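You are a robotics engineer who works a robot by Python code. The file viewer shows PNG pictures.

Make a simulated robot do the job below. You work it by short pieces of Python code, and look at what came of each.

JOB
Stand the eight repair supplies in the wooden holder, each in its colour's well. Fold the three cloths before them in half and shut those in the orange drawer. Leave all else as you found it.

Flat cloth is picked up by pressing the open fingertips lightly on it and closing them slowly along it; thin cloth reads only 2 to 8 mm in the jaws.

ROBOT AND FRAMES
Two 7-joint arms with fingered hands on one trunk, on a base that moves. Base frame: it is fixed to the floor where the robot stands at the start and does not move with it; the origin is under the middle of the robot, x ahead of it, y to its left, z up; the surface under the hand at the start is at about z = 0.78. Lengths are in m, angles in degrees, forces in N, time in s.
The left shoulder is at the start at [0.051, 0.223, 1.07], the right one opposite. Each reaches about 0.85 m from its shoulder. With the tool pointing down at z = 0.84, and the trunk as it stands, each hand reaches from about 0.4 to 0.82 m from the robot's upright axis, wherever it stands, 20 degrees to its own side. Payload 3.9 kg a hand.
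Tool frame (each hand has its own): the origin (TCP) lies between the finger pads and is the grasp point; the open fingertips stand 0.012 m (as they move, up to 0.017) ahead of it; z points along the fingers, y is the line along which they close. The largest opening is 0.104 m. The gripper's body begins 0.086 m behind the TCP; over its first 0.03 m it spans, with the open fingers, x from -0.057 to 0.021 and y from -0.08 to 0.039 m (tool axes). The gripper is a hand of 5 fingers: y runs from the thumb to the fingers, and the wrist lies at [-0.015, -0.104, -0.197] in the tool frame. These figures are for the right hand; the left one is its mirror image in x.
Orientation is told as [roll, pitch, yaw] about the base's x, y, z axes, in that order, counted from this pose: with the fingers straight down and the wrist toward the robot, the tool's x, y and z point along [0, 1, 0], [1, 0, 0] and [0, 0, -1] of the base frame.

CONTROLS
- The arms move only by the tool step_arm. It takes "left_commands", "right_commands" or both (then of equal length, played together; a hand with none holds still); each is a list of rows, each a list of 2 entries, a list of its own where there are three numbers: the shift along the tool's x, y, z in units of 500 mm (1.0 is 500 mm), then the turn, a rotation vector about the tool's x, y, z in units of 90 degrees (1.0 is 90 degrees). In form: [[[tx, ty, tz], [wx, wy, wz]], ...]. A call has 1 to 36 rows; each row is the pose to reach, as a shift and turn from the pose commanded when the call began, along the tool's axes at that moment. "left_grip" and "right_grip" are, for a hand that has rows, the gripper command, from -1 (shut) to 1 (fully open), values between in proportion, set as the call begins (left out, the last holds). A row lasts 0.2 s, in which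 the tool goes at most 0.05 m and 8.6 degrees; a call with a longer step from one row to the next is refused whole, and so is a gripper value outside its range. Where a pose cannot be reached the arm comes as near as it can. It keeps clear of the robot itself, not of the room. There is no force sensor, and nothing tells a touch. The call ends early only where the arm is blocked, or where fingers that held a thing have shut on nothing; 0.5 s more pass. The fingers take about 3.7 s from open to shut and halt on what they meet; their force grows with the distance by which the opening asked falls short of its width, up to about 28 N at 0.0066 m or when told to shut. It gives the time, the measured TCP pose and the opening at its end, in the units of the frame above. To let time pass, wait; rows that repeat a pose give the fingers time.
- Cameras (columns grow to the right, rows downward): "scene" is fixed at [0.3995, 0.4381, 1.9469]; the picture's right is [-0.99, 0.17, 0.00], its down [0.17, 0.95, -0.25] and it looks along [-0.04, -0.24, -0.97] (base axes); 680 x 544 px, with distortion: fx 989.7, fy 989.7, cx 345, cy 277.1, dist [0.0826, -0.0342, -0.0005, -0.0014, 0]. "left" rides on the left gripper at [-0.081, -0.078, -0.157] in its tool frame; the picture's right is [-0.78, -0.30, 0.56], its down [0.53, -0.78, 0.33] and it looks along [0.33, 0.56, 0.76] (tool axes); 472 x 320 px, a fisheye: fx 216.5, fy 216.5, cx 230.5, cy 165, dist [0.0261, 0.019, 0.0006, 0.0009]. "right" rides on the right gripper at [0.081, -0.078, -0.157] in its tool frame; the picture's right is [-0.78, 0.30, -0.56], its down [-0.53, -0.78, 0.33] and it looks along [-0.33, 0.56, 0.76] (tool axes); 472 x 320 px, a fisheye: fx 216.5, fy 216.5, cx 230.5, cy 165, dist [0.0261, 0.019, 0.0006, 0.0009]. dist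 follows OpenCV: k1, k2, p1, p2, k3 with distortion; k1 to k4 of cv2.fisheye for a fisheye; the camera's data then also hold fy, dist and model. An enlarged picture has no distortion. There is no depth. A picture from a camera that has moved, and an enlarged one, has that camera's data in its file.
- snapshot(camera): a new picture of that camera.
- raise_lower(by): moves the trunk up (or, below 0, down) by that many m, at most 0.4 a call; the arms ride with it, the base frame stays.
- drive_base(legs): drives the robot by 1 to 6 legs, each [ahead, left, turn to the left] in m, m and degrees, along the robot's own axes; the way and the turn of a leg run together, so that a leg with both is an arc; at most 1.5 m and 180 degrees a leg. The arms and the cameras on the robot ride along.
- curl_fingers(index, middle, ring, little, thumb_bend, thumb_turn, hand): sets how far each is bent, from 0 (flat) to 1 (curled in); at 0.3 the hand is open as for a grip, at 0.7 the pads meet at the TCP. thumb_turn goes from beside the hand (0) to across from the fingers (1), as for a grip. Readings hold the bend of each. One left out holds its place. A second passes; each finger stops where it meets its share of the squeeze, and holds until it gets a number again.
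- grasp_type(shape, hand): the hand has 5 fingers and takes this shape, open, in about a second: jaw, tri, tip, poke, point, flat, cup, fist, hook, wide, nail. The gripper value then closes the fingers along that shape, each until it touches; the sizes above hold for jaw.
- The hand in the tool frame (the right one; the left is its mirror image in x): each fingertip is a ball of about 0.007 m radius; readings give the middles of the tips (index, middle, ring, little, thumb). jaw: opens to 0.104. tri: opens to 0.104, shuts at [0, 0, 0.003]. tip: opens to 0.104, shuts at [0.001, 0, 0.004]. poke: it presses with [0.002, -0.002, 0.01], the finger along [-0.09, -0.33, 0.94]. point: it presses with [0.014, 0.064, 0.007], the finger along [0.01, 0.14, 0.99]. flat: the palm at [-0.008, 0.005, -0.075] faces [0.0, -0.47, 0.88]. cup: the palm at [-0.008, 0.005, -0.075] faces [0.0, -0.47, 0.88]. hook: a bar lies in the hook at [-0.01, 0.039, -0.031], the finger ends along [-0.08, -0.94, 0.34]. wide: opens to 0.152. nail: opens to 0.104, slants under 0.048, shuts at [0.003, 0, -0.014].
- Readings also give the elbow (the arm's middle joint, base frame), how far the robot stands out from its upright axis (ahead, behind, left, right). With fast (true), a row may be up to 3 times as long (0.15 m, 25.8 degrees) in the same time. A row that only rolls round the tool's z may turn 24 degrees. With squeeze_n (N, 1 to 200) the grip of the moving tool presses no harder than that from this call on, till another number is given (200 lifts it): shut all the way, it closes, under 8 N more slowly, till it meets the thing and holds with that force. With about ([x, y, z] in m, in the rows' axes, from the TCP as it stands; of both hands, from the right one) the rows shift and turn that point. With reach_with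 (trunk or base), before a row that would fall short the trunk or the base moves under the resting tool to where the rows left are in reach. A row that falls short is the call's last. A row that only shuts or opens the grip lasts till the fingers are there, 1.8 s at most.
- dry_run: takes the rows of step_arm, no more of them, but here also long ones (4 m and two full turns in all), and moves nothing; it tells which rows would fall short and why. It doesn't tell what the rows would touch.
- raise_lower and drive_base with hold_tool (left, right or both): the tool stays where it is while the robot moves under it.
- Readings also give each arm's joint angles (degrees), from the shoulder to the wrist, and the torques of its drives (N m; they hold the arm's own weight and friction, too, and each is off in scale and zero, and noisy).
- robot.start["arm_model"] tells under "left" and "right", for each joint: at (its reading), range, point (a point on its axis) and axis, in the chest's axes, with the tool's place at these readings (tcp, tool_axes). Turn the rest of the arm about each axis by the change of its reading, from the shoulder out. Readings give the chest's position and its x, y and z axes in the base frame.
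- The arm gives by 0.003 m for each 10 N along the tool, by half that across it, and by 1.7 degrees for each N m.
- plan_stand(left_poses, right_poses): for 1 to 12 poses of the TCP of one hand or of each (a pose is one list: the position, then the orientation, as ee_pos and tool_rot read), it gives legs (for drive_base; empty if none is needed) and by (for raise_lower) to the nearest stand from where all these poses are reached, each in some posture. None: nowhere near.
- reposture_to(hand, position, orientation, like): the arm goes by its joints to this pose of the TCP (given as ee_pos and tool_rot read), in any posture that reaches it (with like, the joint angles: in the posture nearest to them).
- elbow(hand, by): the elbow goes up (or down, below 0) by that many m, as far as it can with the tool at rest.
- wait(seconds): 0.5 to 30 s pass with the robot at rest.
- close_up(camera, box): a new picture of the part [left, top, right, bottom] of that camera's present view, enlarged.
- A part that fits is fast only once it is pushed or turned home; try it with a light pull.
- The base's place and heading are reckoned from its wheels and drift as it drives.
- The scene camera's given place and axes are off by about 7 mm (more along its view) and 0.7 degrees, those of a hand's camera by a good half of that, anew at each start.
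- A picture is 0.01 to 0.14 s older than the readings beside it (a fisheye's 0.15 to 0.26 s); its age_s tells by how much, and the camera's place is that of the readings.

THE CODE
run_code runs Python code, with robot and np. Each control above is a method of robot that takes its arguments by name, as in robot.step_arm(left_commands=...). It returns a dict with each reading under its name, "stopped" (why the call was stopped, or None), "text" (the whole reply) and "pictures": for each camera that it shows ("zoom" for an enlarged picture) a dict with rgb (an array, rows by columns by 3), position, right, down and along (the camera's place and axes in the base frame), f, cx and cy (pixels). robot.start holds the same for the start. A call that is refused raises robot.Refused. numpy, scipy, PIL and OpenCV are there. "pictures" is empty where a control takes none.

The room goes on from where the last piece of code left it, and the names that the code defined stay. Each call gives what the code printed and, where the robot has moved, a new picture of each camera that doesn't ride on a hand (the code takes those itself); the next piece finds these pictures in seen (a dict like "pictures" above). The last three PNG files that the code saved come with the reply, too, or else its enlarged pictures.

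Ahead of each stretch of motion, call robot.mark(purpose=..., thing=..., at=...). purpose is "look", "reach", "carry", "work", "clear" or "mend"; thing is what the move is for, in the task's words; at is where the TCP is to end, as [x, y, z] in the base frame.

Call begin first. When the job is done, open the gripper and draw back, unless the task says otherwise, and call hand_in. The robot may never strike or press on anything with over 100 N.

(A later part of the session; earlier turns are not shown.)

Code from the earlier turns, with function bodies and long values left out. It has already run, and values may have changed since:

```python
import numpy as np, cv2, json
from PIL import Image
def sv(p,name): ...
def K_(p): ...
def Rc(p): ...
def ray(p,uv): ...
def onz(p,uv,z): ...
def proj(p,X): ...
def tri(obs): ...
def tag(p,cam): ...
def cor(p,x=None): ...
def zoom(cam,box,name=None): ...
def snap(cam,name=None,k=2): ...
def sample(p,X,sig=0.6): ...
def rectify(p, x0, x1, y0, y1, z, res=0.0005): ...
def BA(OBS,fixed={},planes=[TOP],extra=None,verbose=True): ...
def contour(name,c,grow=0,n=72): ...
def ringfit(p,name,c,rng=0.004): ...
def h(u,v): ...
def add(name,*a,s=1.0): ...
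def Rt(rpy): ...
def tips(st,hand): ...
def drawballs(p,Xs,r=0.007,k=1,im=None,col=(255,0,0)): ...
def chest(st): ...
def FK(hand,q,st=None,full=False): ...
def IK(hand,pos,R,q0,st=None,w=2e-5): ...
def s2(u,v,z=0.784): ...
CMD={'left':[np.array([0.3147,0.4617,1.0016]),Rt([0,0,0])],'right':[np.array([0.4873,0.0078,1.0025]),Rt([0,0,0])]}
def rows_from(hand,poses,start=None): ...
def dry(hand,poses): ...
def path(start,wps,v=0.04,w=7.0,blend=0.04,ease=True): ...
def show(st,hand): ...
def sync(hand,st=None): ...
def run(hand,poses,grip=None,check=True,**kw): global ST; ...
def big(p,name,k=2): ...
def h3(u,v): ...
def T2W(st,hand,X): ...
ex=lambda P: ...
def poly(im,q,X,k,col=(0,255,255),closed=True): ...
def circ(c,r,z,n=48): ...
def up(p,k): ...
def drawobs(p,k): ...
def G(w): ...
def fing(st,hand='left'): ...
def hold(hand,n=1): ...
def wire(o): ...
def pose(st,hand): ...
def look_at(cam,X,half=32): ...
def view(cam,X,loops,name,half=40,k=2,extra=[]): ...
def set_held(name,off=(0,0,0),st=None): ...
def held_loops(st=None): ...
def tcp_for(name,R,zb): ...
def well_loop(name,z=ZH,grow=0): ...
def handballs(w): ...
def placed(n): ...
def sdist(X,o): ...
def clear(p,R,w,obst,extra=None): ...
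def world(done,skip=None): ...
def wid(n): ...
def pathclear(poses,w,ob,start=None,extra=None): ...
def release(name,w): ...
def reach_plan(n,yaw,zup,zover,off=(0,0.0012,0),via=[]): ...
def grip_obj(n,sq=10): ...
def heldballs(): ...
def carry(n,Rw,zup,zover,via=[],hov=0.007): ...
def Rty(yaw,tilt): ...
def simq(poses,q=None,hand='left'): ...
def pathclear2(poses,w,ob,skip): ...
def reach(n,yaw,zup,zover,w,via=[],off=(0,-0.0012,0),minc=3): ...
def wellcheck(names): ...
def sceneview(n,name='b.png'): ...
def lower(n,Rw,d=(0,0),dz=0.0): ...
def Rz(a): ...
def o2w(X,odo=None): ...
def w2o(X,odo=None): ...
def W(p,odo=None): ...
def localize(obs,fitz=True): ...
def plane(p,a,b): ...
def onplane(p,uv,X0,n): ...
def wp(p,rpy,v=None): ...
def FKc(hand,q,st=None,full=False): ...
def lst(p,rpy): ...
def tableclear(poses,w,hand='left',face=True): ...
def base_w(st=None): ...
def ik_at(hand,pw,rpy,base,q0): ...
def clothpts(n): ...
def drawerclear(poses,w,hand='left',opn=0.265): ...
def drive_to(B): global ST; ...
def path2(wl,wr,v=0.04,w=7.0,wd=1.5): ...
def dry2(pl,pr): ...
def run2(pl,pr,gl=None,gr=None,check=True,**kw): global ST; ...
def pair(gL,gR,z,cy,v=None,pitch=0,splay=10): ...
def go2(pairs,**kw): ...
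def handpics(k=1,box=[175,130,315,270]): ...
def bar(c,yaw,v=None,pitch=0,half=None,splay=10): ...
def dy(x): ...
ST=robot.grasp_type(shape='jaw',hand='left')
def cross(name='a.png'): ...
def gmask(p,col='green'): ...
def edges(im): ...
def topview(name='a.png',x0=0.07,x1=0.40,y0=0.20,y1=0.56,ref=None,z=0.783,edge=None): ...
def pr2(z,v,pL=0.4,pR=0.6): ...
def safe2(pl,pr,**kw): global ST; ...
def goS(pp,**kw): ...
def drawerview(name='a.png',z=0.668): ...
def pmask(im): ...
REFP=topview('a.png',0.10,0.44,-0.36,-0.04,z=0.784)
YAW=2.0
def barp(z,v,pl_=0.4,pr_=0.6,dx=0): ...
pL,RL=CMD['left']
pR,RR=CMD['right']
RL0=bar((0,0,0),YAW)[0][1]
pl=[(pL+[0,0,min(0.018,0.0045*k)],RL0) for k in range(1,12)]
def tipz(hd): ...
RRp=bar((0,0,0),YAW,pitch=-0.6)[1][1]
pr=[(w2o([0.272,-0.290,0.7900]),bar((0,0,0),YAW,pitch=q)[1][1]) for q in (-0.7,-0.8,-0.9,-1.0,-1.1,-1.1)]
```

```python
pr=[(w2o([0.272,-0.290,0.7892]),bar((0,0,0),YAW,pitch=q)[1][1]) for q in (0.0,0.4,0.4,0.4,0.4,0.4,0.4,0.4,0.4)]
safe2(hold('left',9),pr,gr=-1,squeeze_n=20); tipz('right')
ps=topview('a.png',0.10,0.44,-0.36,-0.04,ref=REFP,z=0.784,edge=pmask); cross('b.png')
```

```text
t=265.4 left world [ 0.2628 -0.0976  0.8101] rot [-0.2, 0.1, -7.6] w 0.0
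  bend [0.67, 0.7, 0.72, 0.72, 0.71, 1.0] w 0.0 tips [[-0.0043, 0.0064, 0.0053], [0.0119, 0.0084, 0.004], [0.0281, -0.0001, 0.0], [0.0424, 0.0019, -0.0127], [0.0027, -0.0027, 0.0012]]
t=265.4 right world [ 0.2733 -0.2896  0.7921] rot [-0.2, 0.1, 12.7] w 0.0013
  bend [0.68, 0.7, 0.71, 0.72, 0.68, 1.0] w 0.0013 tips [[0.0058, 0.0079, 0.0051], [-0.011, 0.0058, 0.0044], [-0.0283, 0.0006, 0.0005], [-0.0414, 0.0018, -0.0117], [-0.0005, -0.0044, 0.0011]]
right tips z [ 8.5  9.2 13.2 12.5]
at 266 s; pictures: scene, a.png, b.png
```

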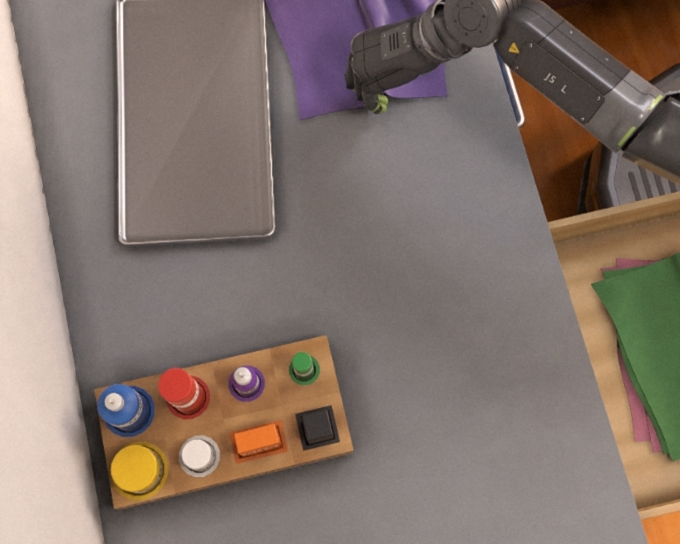

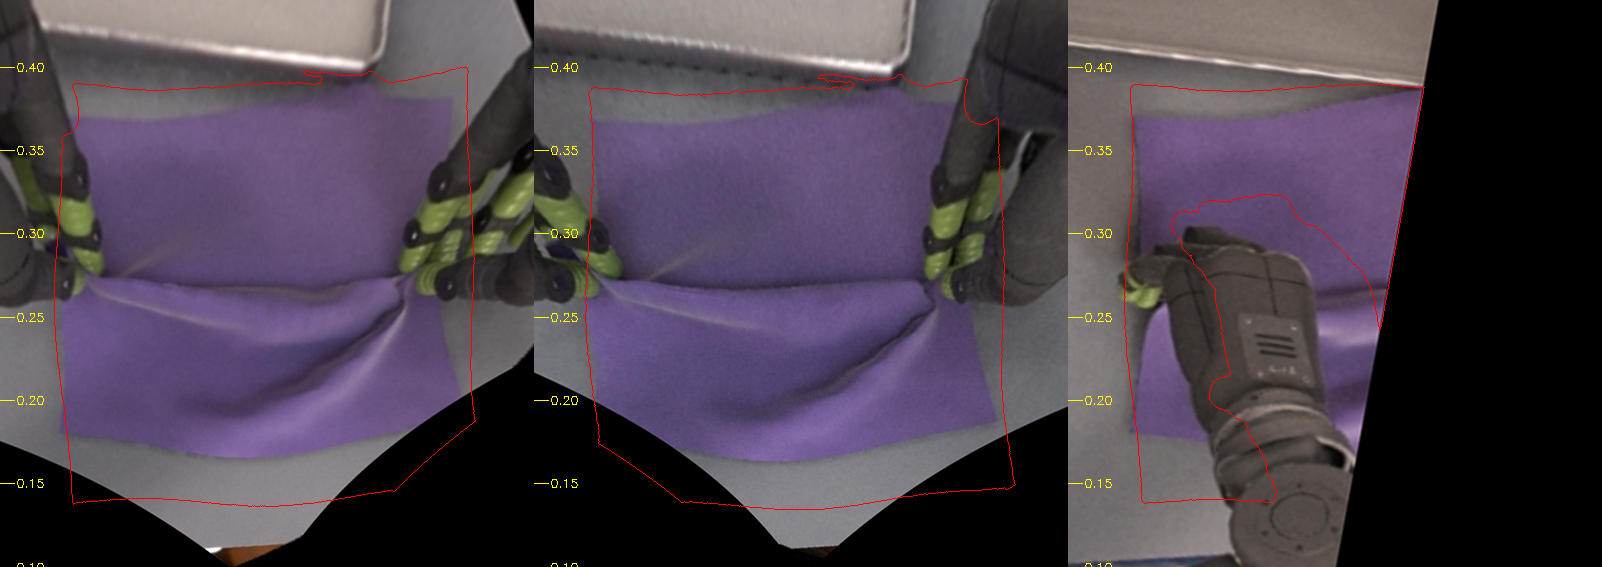

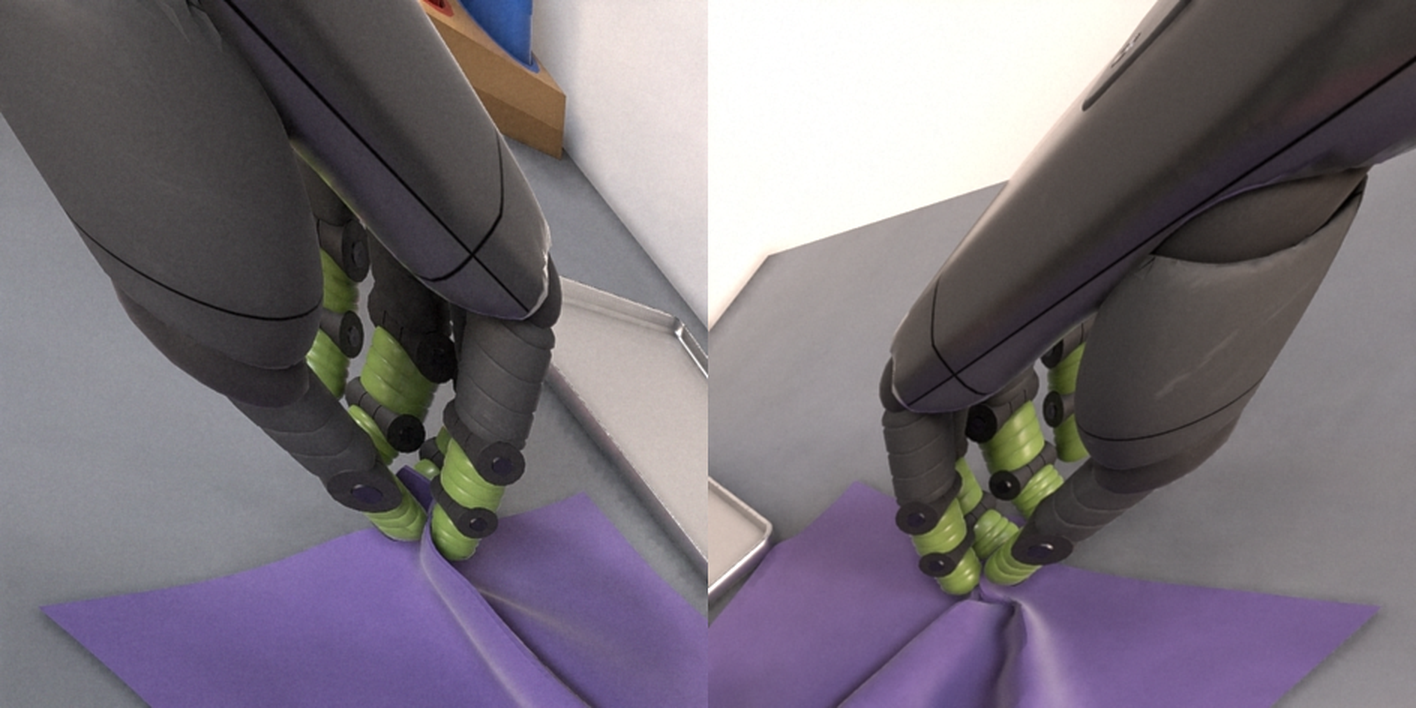

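```python
robot.mark(purpose='work',thing='purple cloth',at=[0.272,-0.292,0.815])
RR0=bar((0,0,0),YAW)[1][1]
pL,RL=CMD['left']
pr=[(w2o([0.272,-0.290-0.0004*k,z]),RR0) for k,z in enumerate((0.794,0.799,0.805,0.811,0.816))]
pl=[(pL+[0,0,d],RL) for d in (0,0,0,0.002,0.006)]
safe2(pl,pr)
ps=topview('a.png',0.10,0.44,-0.36,-0.04,ref=REFP,z=0.784,edge=pmask); cross('b.png')
```

```text
t=267.4 left world [ 0.263  -0.0974  0.8168] rot [-0.2, 0.1, -7.6] w 0.0
  bend [0.67, 0.7, 0.72, 0.72, 0.71, 1.0] w 0.0 tips [[-0.0043, 0.0064, 0.0053], [0.0119, 0.0084, 0.004], [0.0281, -0.0001, 0.0], [0.0424, 0.0019, -0.0127], [0.0027, -0.0027, 0.0012]]
t=267.4 right world [ 0.2721 -0.2913  0.8157] rot [-0.2, 0.1, 12.4] w 0.0
  bend [0.7, 0.7, 0.72, 0.72, 0.7, 1.0] w 0.0 tips [[0.0124, 0.0028, 0.0042], [-0.013, 0.0042, 0.0038], [-0.0278, 0.0004, 0.0011], [-0.0414, 0.0018, -0.0117], [0.0, -0.0031, 0.0007]]
at 268 s; pictures: scene, a.png, b.png
```

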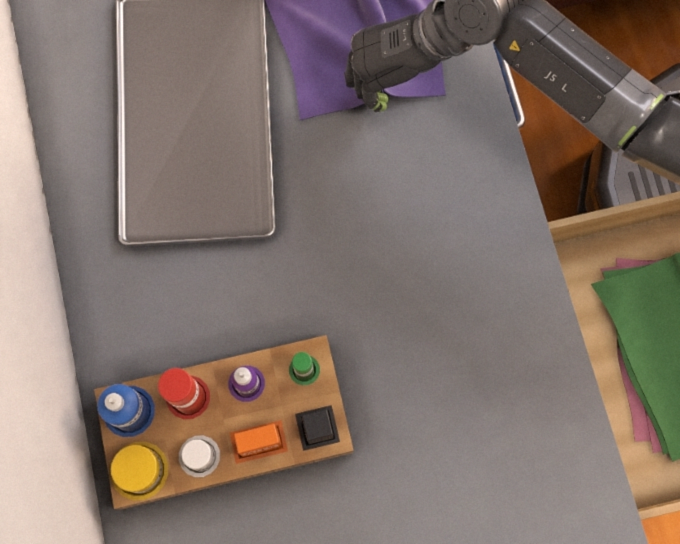

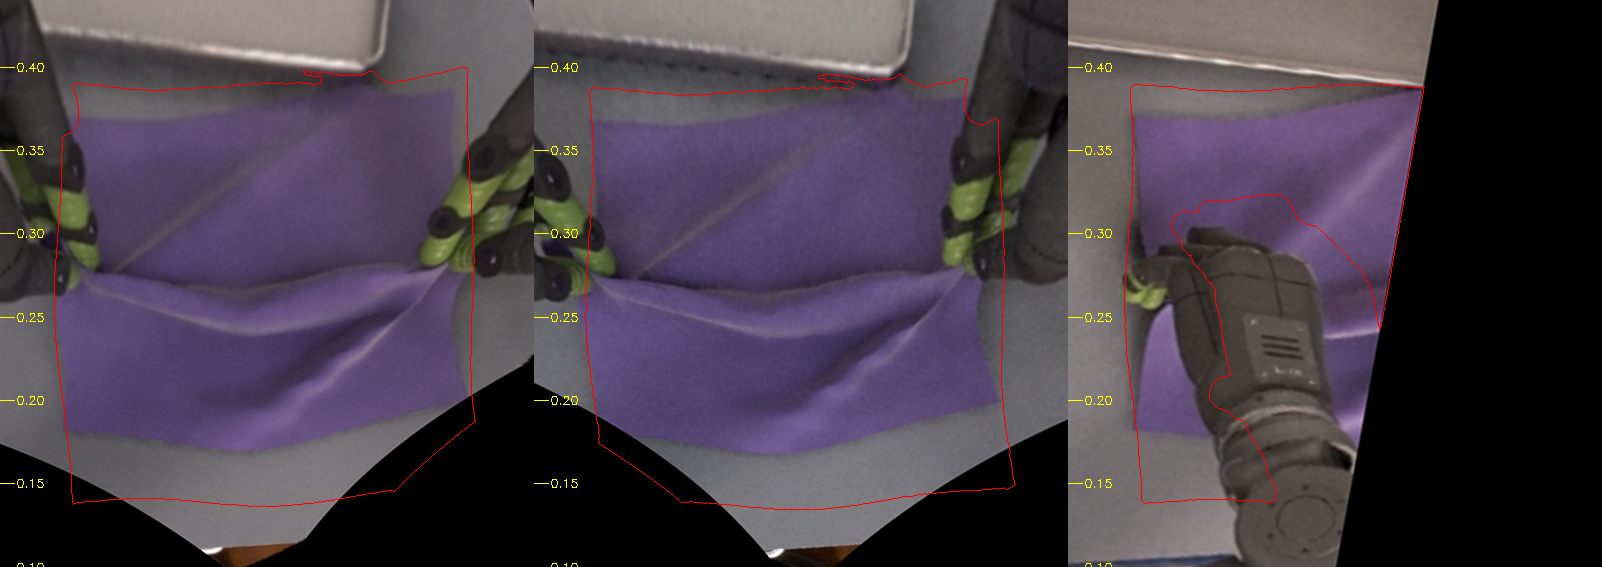

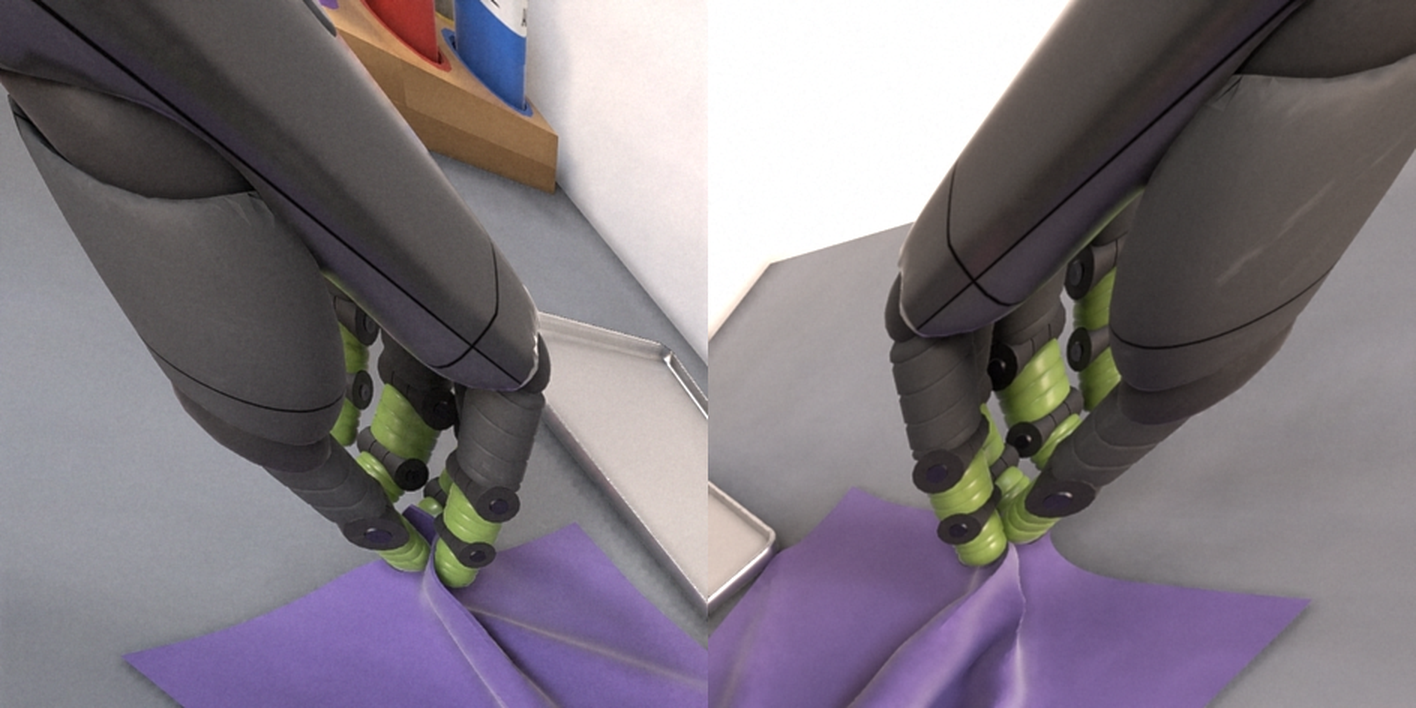

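```python
X=np.array([0.388,-0.25,0.787])
ims=[]
for cam,p in (('left',ps[0]),('right',ps[1])):
    u,v=proj(W(p),X); v=max(v,32)
    z=zoom(cam,[int(u-32),int(v-32),int(u+32),int(v+32)]); ims.append(np.array(Image.fromarray(z['rgb']).resize((700,700),Image.LANCZOS)))
Image.fromarray(np.hstack(ims)).save('a.png')
a=snap('left','l.png'); b=snap('right','r.png')
```

```text
at 268 s; pictures: a.png, l.png, r.png
```

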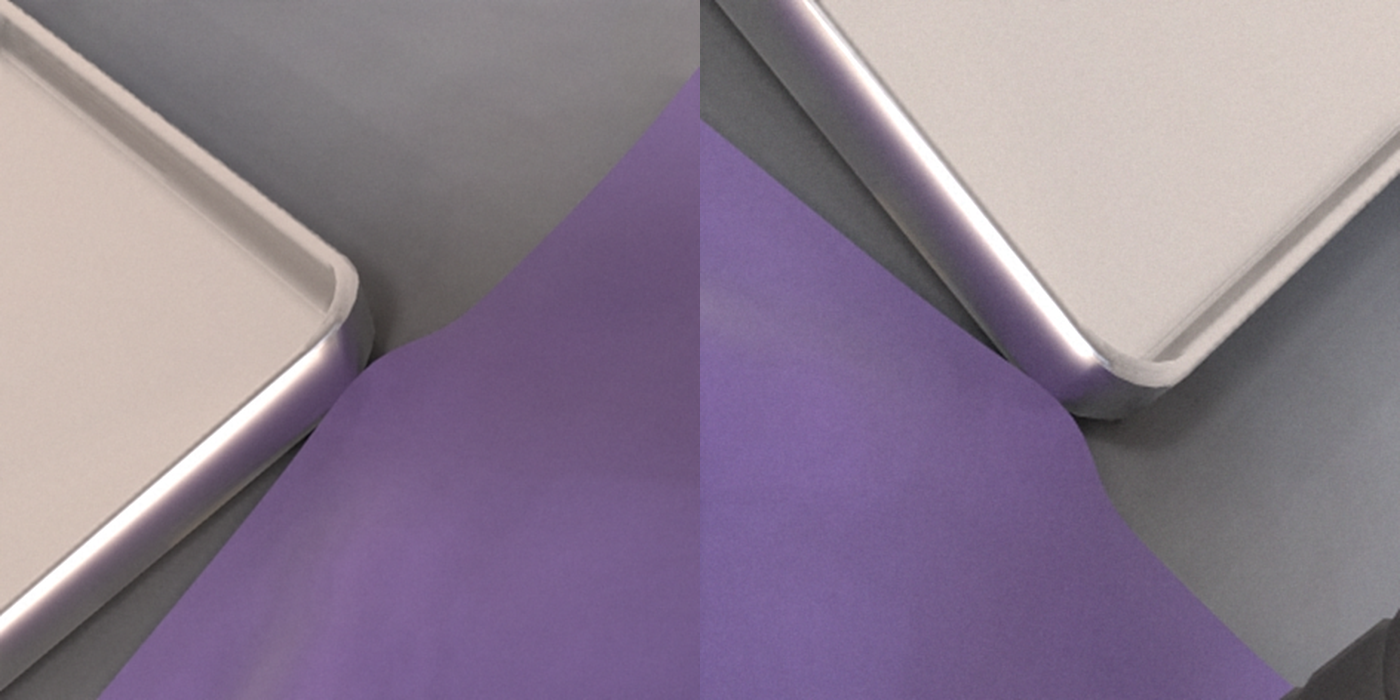

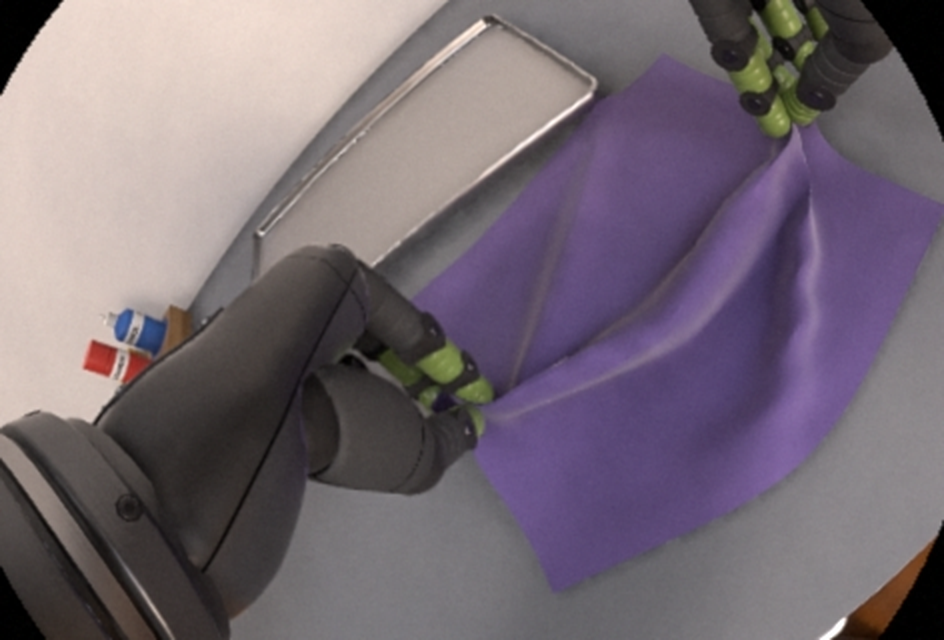

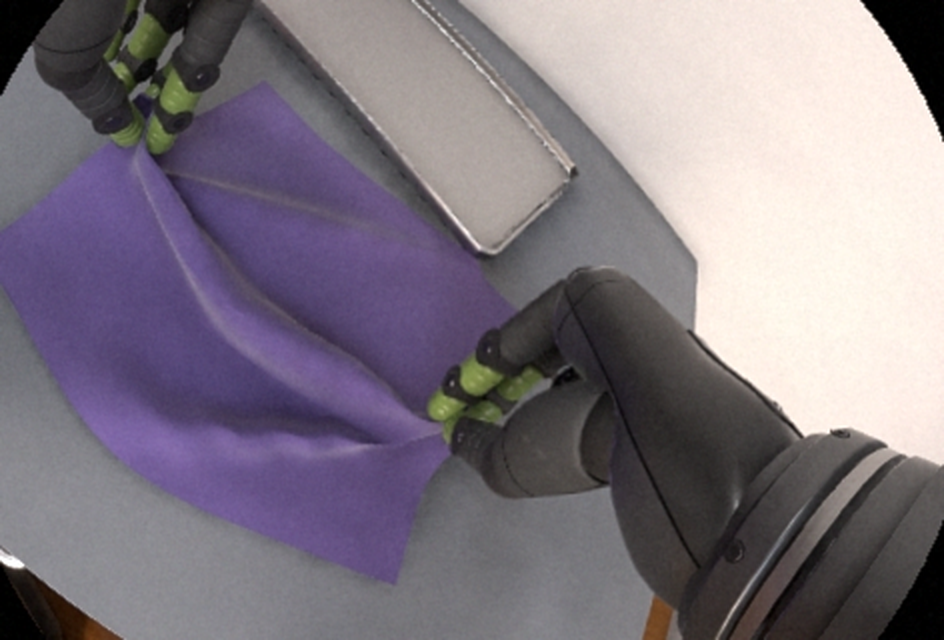

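```python
robot.mark(purpose='work',thing='purple cloth',at=[0.243,-0.097,0.826])
TRAY0=zoom('scene',[100,0,300,260])
pL,RL=CMD['left']; pR,RR=CMD['right']
d=np.array([-0.02,0.0,0.008])
safe2([(pL+d*k/5,RL) for k in range(1,6)],[(pR+d*k/5,RR) for k in range(1,6)])
ps=topview('a.png',0.10,0.44,-0.36,-0.04,ref=REFP,z=0.784,edge=pmask); cross('b.png')
T1=zoom('scene',[100,0,300,260])
Image.fromarray(np.hstack([TRAY0['rgb'],T1['rgb']])).save('c.png')
```

```text
t=269.6 left world [ 0.2427 -0.0966  0.8242] rot [-0.2, 0.1, -7.6] w 0.0
  bend [0.67, 0.7, 0.72, 0.72, 0.71, 1.0] w 0.0 tips [[-0.0043, 0.0064, 0.0053], [0.0119, 0.0084, 0.004], [0.0281, -0.0001, 0.0], [0.0424, 0.0019, -0.0127], [0.0027, -0.0027, 0.0012]]
t=269.6 right world [ 0.2522 -0.2915  0.8235] rot [-0.2, 0.1, 12.4] w 0.0
  bend [0.7, 0.69, 0.72, 0.72, 0.72, 1.0] w 0.0 tips [[0.0085, 0.0041, 0.0046], [-0.0116, 0.0063, 0.0057], [-0.0278, 0.0004, 0.0011], [-0.0414, 0.0018, -0.0117], [-0.0018, -0.0028, 0.0009]]
at 270 s; pictures: scene, a.png, b.png, c.png
```

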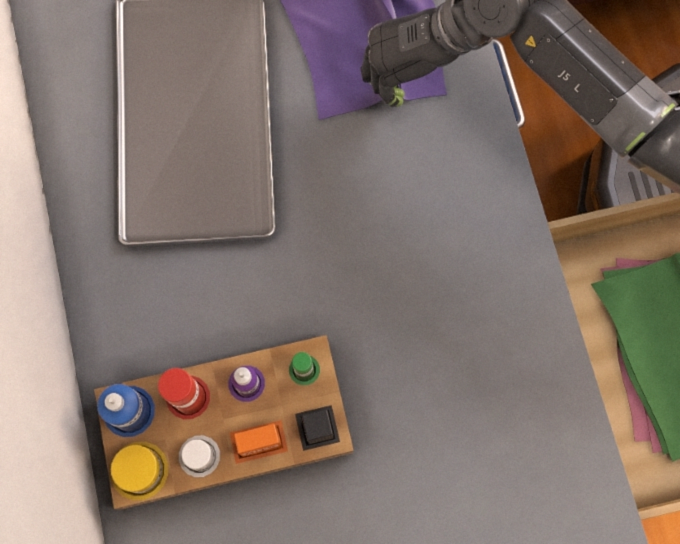

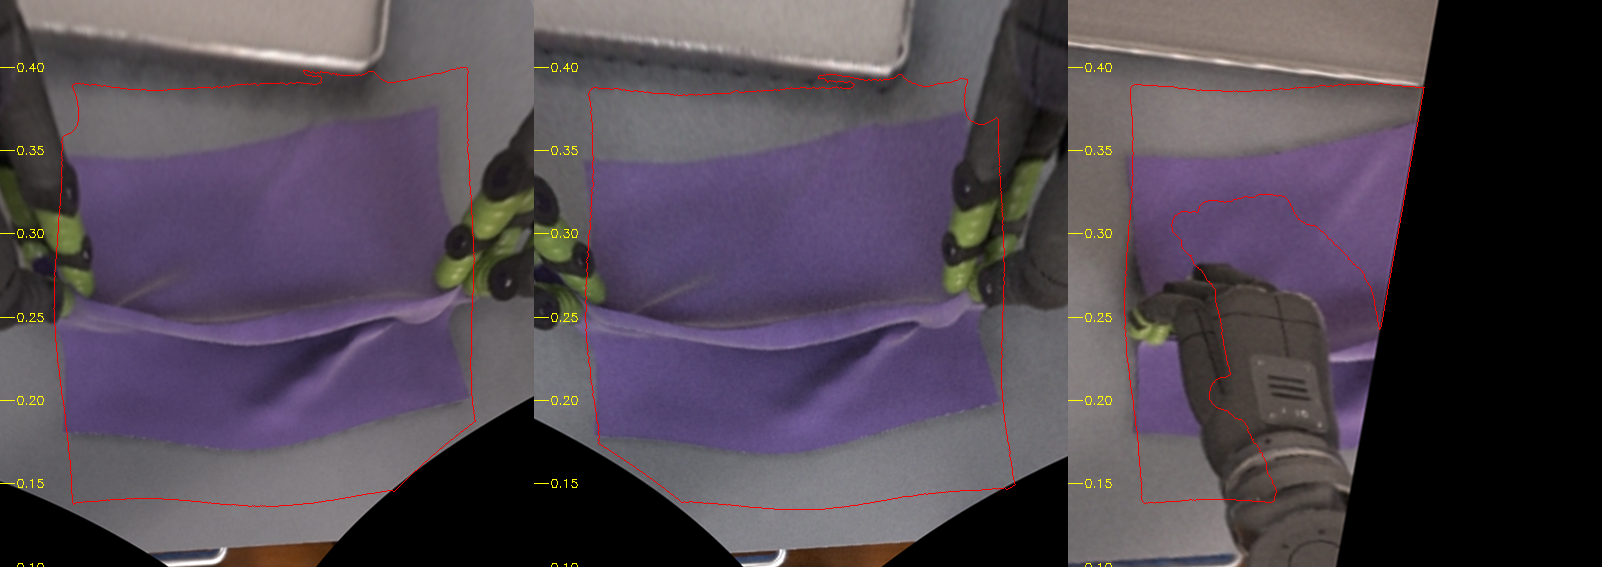

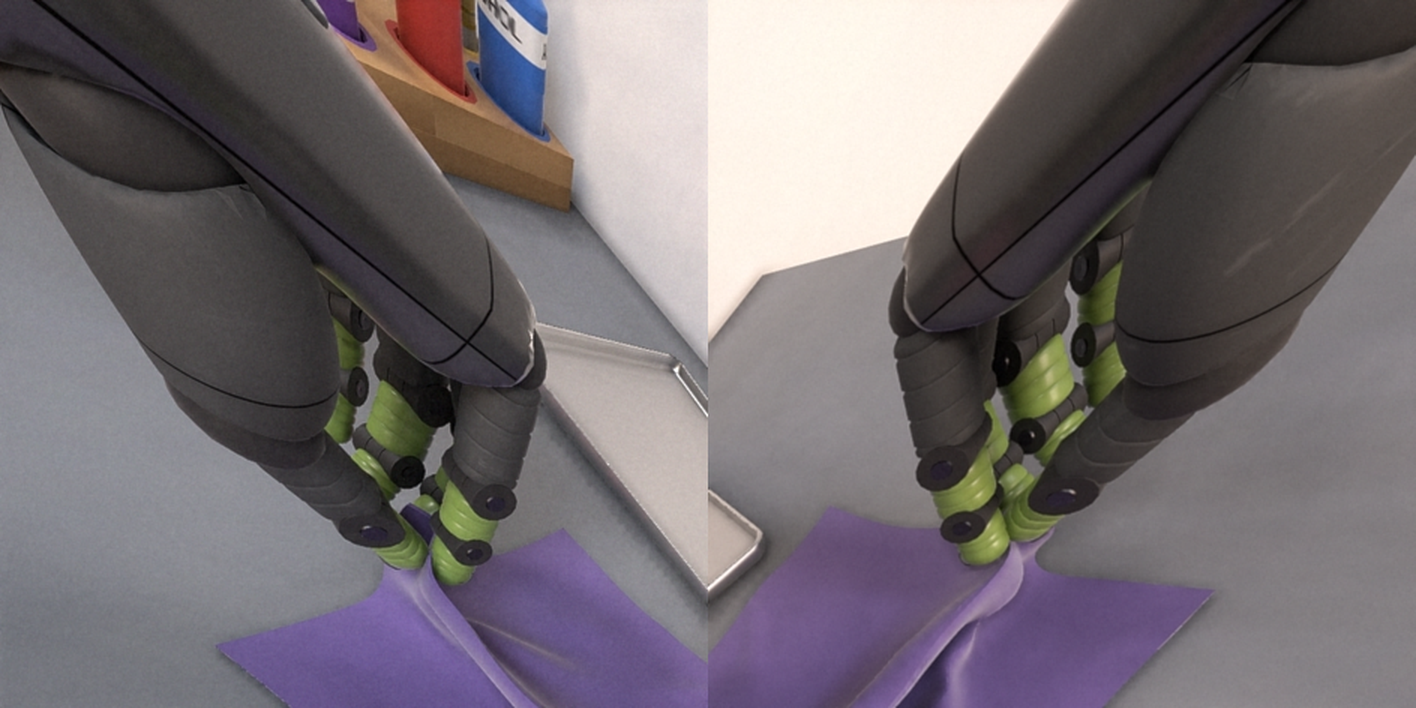

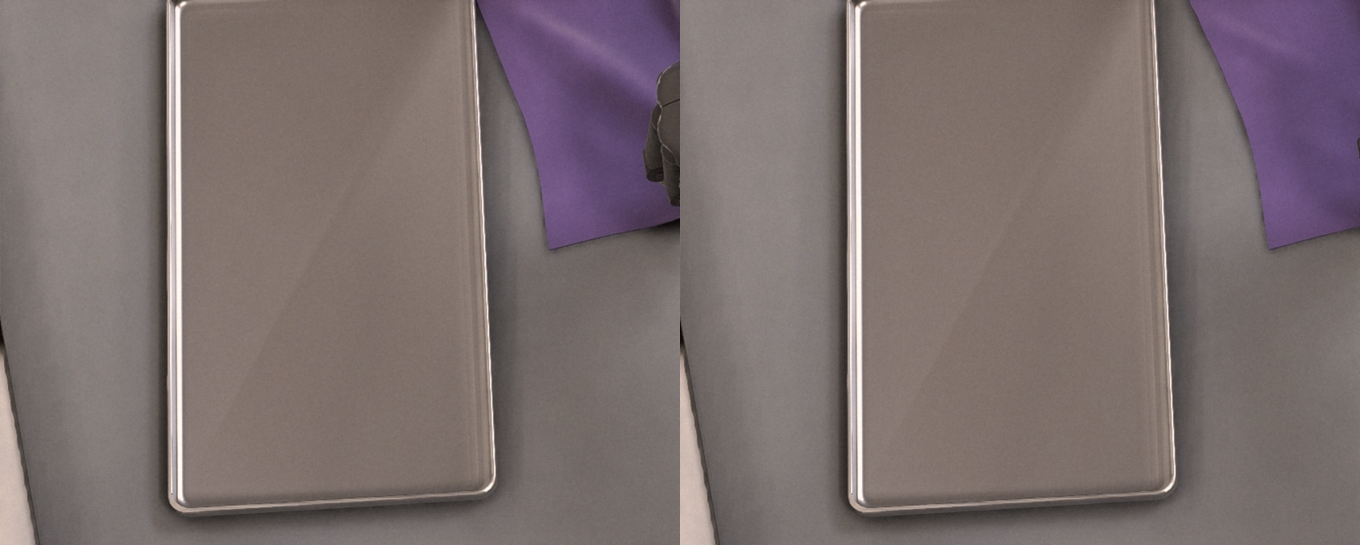

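```python
robot.mark(purpose='mend',thing='purple cloth',at=[0.278,-0.292,0.808])
pL,RL=CMD['left']; pR,RR=CMD['right']
tL=w2o([0.264,-0.097,0.817]); tR=w2o([0.279,-0.292,0.806])
pl,pr=path2([(tL,RL,0.008)],[(tR,RR,0.008)])
safe2(pl,pr)
ps=topview('a.png',0.10,0.44,-0.36,-0.04,ref=REFP,z=0.784,edge=pmask); cross('b.png')
```

```text
t=271.5 left world [ 0.2639 -0.0975  0.8164] rot [-0.2, 0.1, -7.6] w 0.0
  bend [0.67, 0.7, 0.72, 0.72, 0.71, 1.0] w 0.0 tips [[-0.0043, 0.0064, 0.0053], [0.0119, 0.0084, 0.004], [0.0281, -0.0001, 0.0], [0.0424, 0.0019, -0.0127], [0.0027, -0.0027, 0.0012]]
t=271.5 right world [ 0.2792 -0.2919  0.8063] rot [-0.2, 0.1, 12.4] w 0.0
  bend [0.7, 0.69, 0.72, 0.72, 0.72, 1.0] w 0.0 tips [[0.0085, 0.0041, 0.0046], [-0.0116, 0.0063, 0.0057], [-0.0278, 0.0004, 0.0011], [-0.0414, 0.0018, -0.0117], [-0.0018, -0.0028, 0.0009]]
at 271 s; pictures: scene, a.png, b.png
```

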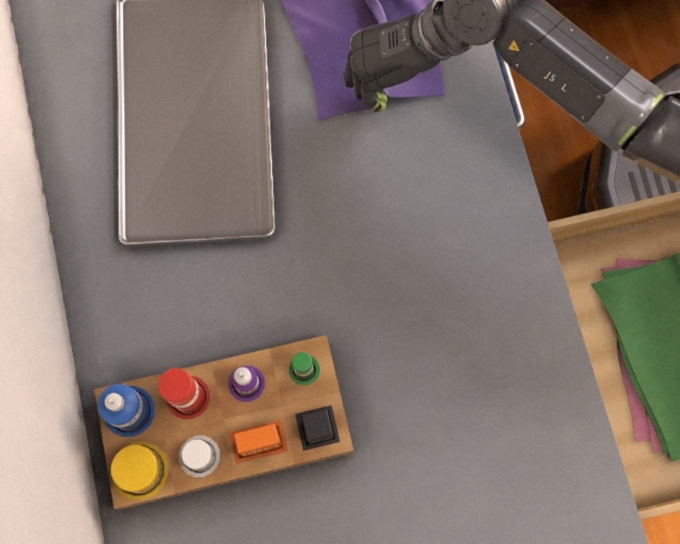

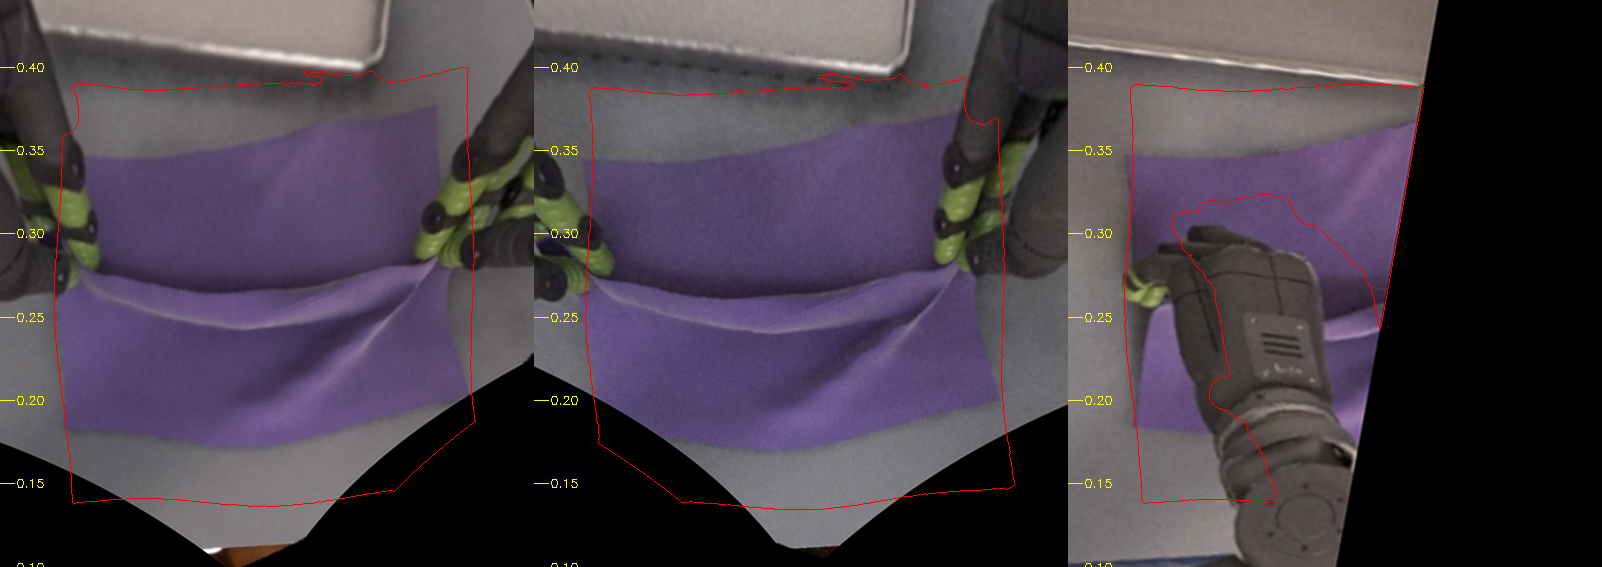

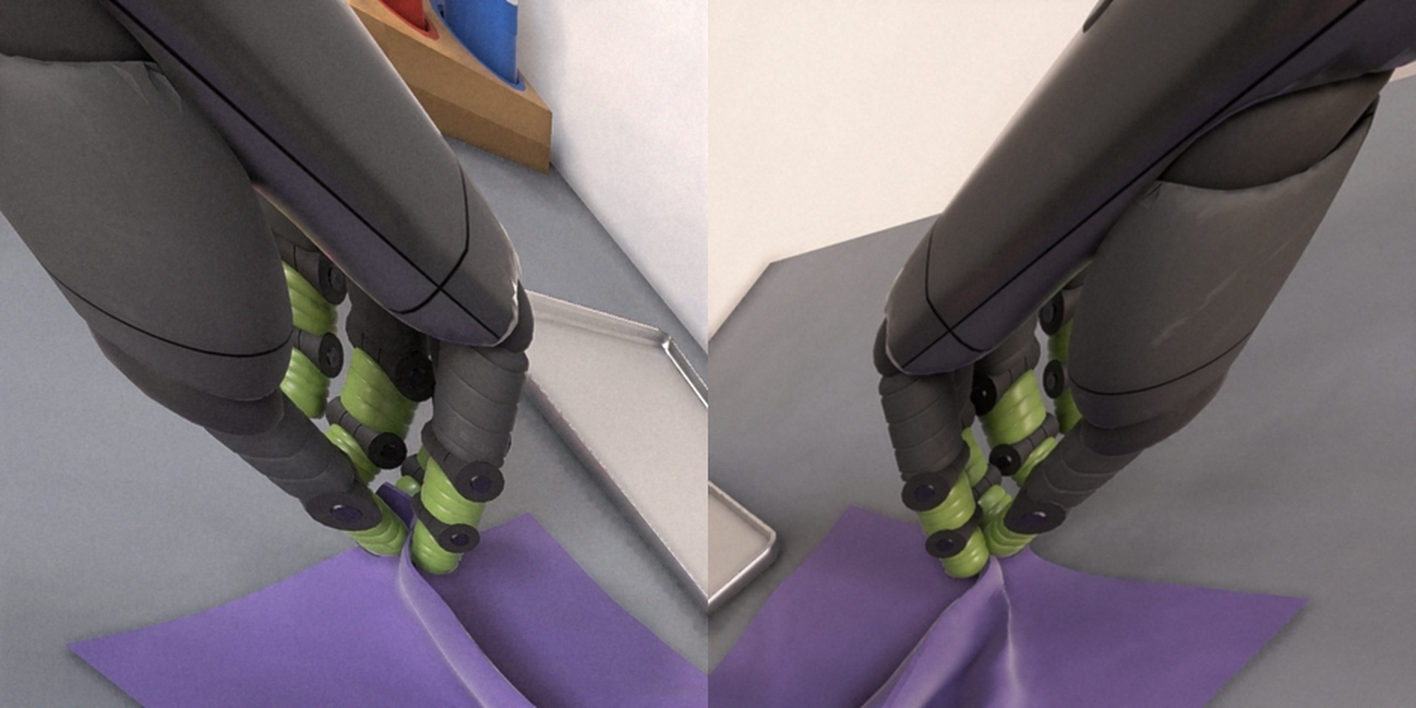

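```python
pR,RR=CMD['right']
pr=[(pR+np.array([0.004,0,0.002])*min(1,k/4),RR) for k in range(1,9)]
safe2(hold('left',8),pr,gr=G(0.05))
ps=topview('a.png',0.10,0.44,-0.36,-0.04,ref=REFP,z=0.784,edge=pmask); cross('b.png')
zr_=zoom('right',[150,130,310,290]); zl=zoom('left',[330,10,472,130])
Image.fromarray(np.hstack([cv2.resize(zr_['rgb'],(700,700),interpolation=cv2.INTER_CUBIC),cv2.resize(zl['rgb'],(828,700),interpolation=cv2.INTER_CUBIC)])).save('c.png')
```

```text
t=273.2 left world [ 0.2644 -0.0975  0.816 ] rot [-0.2, 0.1, -7.6] w 0.0
  bend [0.67, 0.7, 0.72, 0.72, 0.71, 1.0] w 0.0 tips [[-0.0043, 0.0064, 0.0053], [0.0119, 0.0084, 0.004], [0.0281, -0.0001, 0.0], [0.0424, 0.0019, -0.0127], [0.0027, -0.0027, 0.0012]]
t=273.2 right world [ 0.2833 -0.292   0.8079] rot [-0.2, 0.1, 12.4] w 0.0502
  bend [0.51, 0.51, 0.51, 0.51, 0.5, 1.0] w 0.0502 tips [[0.0062, 0.0322, 0.004], [-0.0117, 0.032, 0.0041], [-0.028, 0.0318, -0.0006], [-0.0411, 0.0349, -0.0119], [-0.001, -0.0342, 0.0025]]
at 273 s; pictures: scene, a.png, b.png, c.png
```

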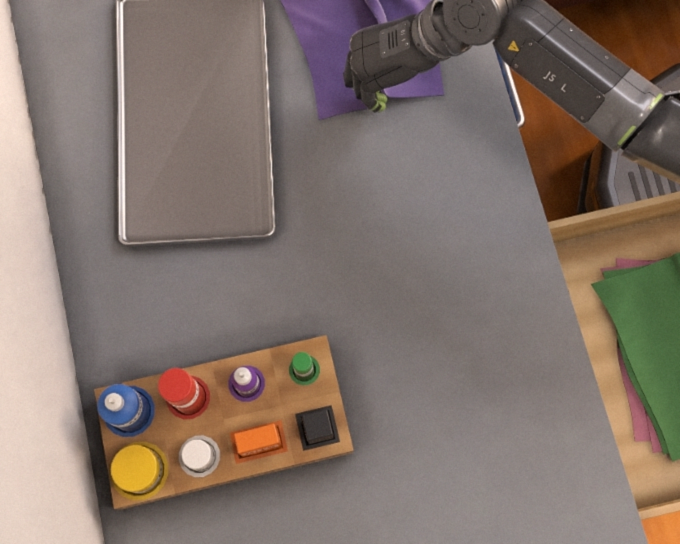

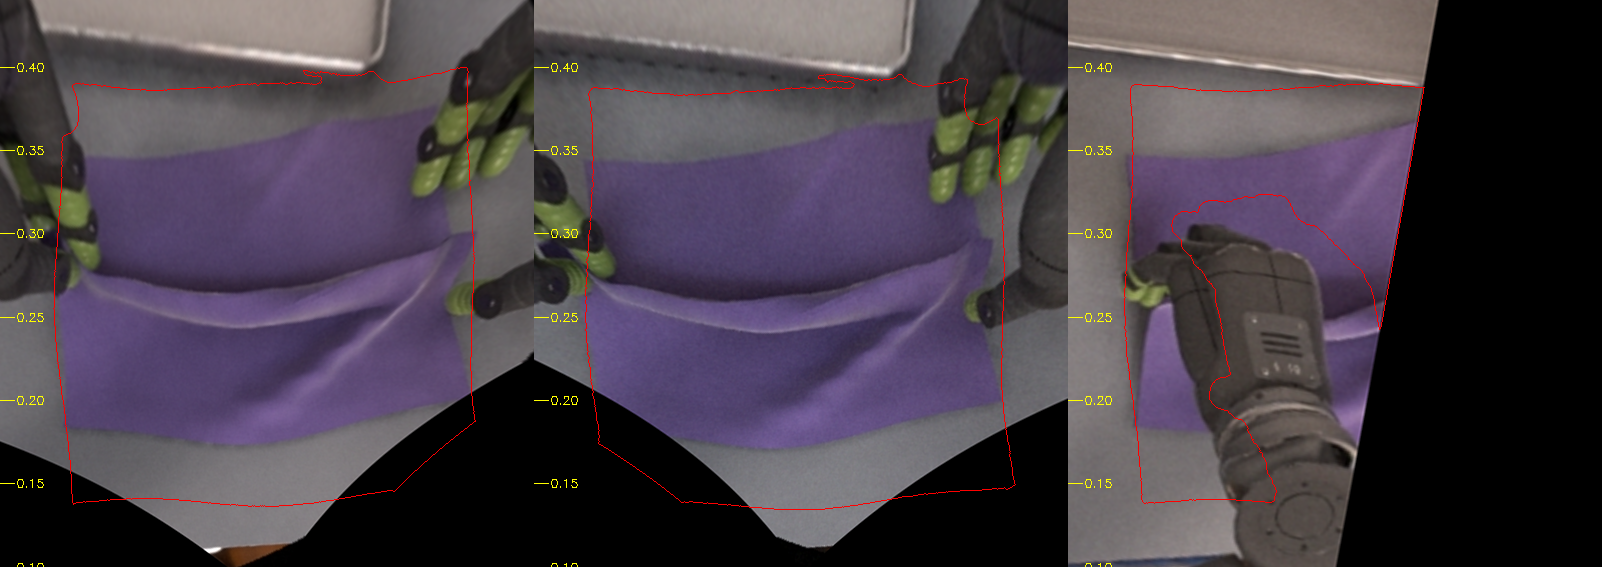

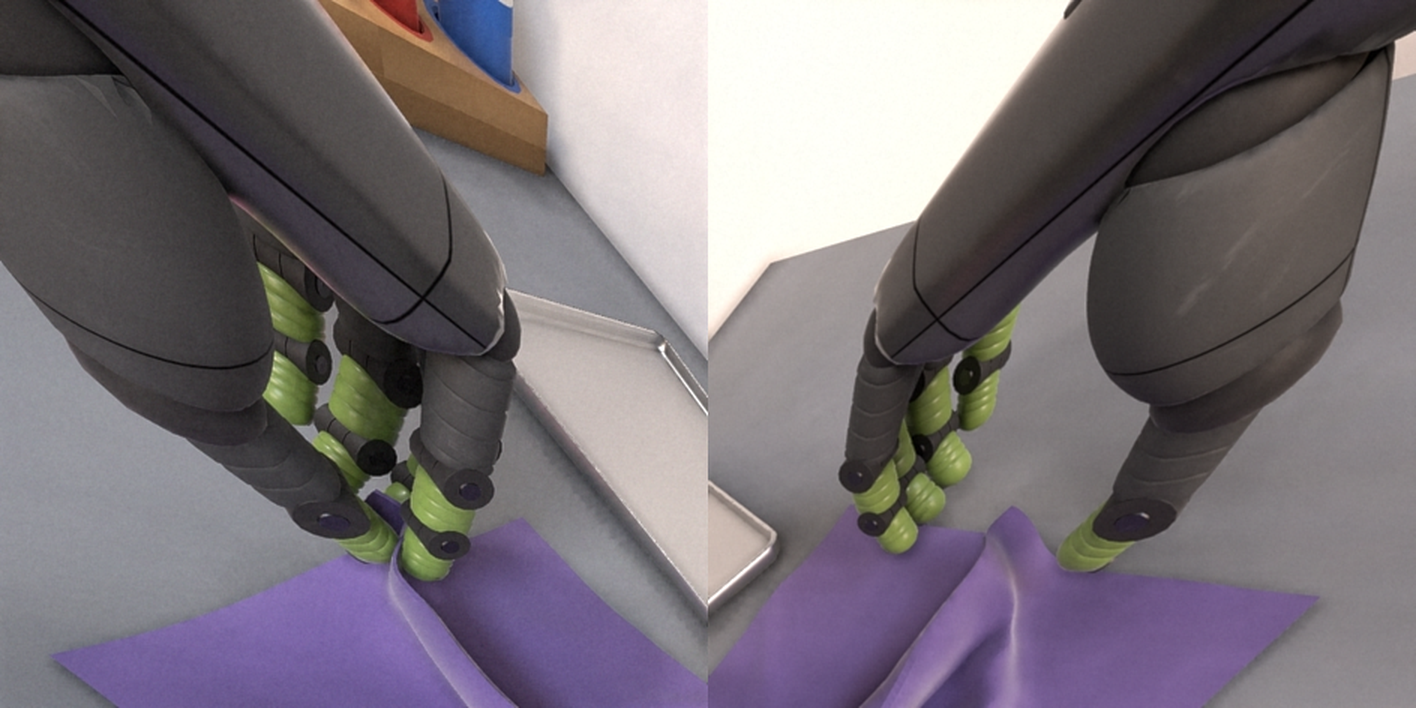

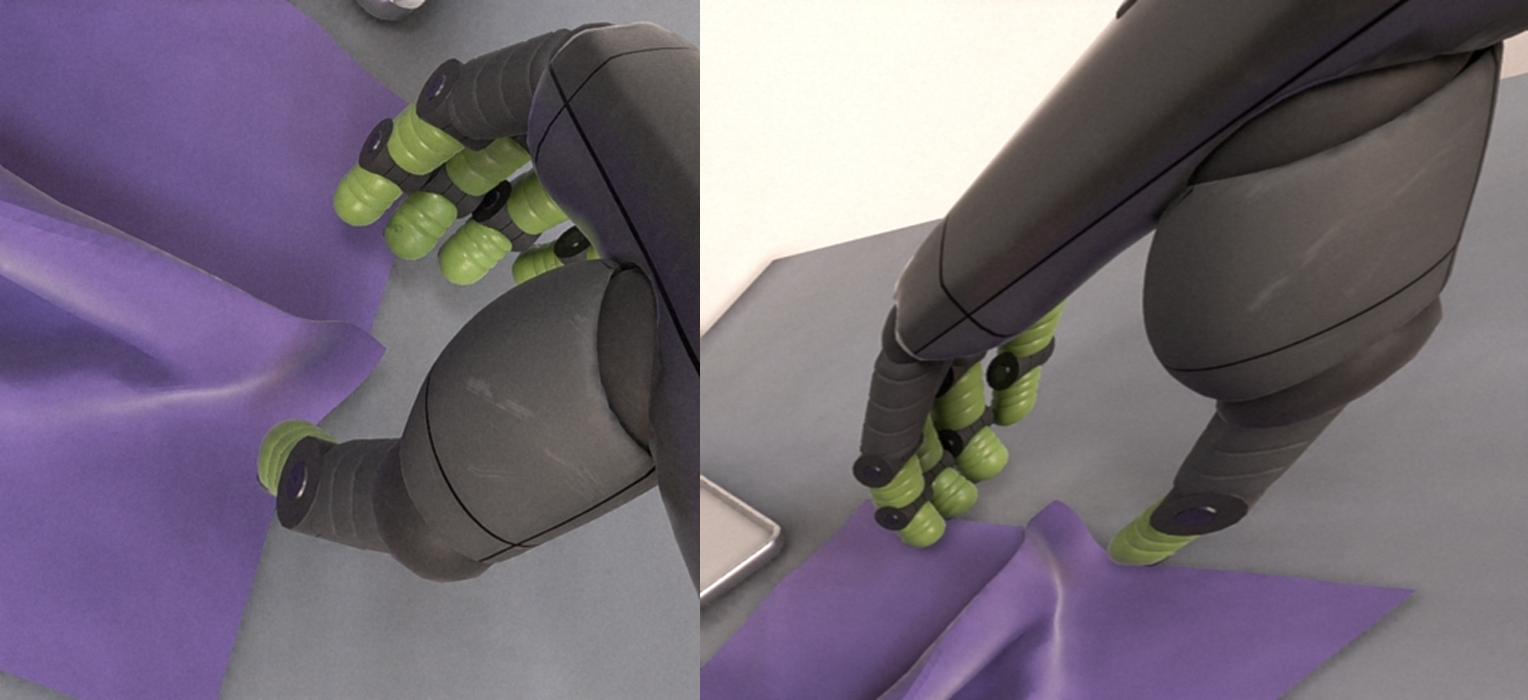

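```python
print(zr_['rgb'].shape,zl['rgb'].shape)
def cr(u,v): return np.array([(u+.5)*zr_['rgb'].shape[1]/700-.5,(v+.5)*zr_['rgb'].shape[0]/700-.5])
def cl(u,v): return np.array([(u-700+.5)*zl['rgb'].shape[1]/828-.5,(v+.5)*zl['rgb'].shape[0]/700-.5])
print('crest',tri([(W(zr_),cr(385,349)),(W(zl),cl(1060,501))]))
print('crest far',tri([(W(zr_),cr(352,323)),(W(zl),cl(1040,508))]))
for uv in [(218,698),(245,600),(268,520),(320,425)]: print('near edge',onz(W(zr_),cr(*uv),0.783))
for uv in [(372,332),(385,280),(392,262),(405,100)]: print('far edge',onz(W(zr_),cr(*uv),0.783))
for uv in [(1024,527),(960,517),(865,500),(1415,591),(1160,566)]: print('L',onz(W(zl),cl(*uv),0.783))
print(W(zl)['position'],W(zr_)['position'])
z1=zoom('left',[365,75,425,125]); z2=zoom('right',[195,175,255,235])
Image.fromarray(np.hstack([cv2.resize(z2['rgb'],(700,700),interpolation=cv2.INTER_CUBIC),cv2.resize(z1['rgb'],(840,700),interpolation=cv2.INTER_CUBIC)])).save('c.png')
```

```text
(472, 472, 3) (472, 472, 3)
crest (array([ 0.282 , -0.3023,  0.8103]), array([0.0003, 0.0003]))
crest far (array([ 0.2735, -0.2849,  0.8255]), array([0.0014, 0.0014]))
near edge [ 0.2077 -0.3199  0.783 ]
near edge [ 0.2257 -0.3146  0.783 ]
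near edge [ 0.2421 -0.31    0.783 ]
near edge [ 0.2683 -0.31    0.783 ]
far edge [ 0.2987 -0.3102  0.783 ]
far edge [ 0.3144 -0.3058  0.783 ]
far edge [ 0.3207 -0.3049  0.783 ]
far edge [ 0.3709 -0.2804  0.783 ]
L [ 0.2991 -0.311   0.783 ]
L [ 0.3257 -0.3074  0.783 ]
L [ 0.3773 -0.3017  0.783 ]
L [ 0.2019 -0.3233  0.783 ]
L [ 0.2497 -0.3104  0.783 ]
[ 0.1824 -0.1635  0.9696] [ 0.1892 -0.2217  0.9686]
at 273 s; pictures: c.png
```

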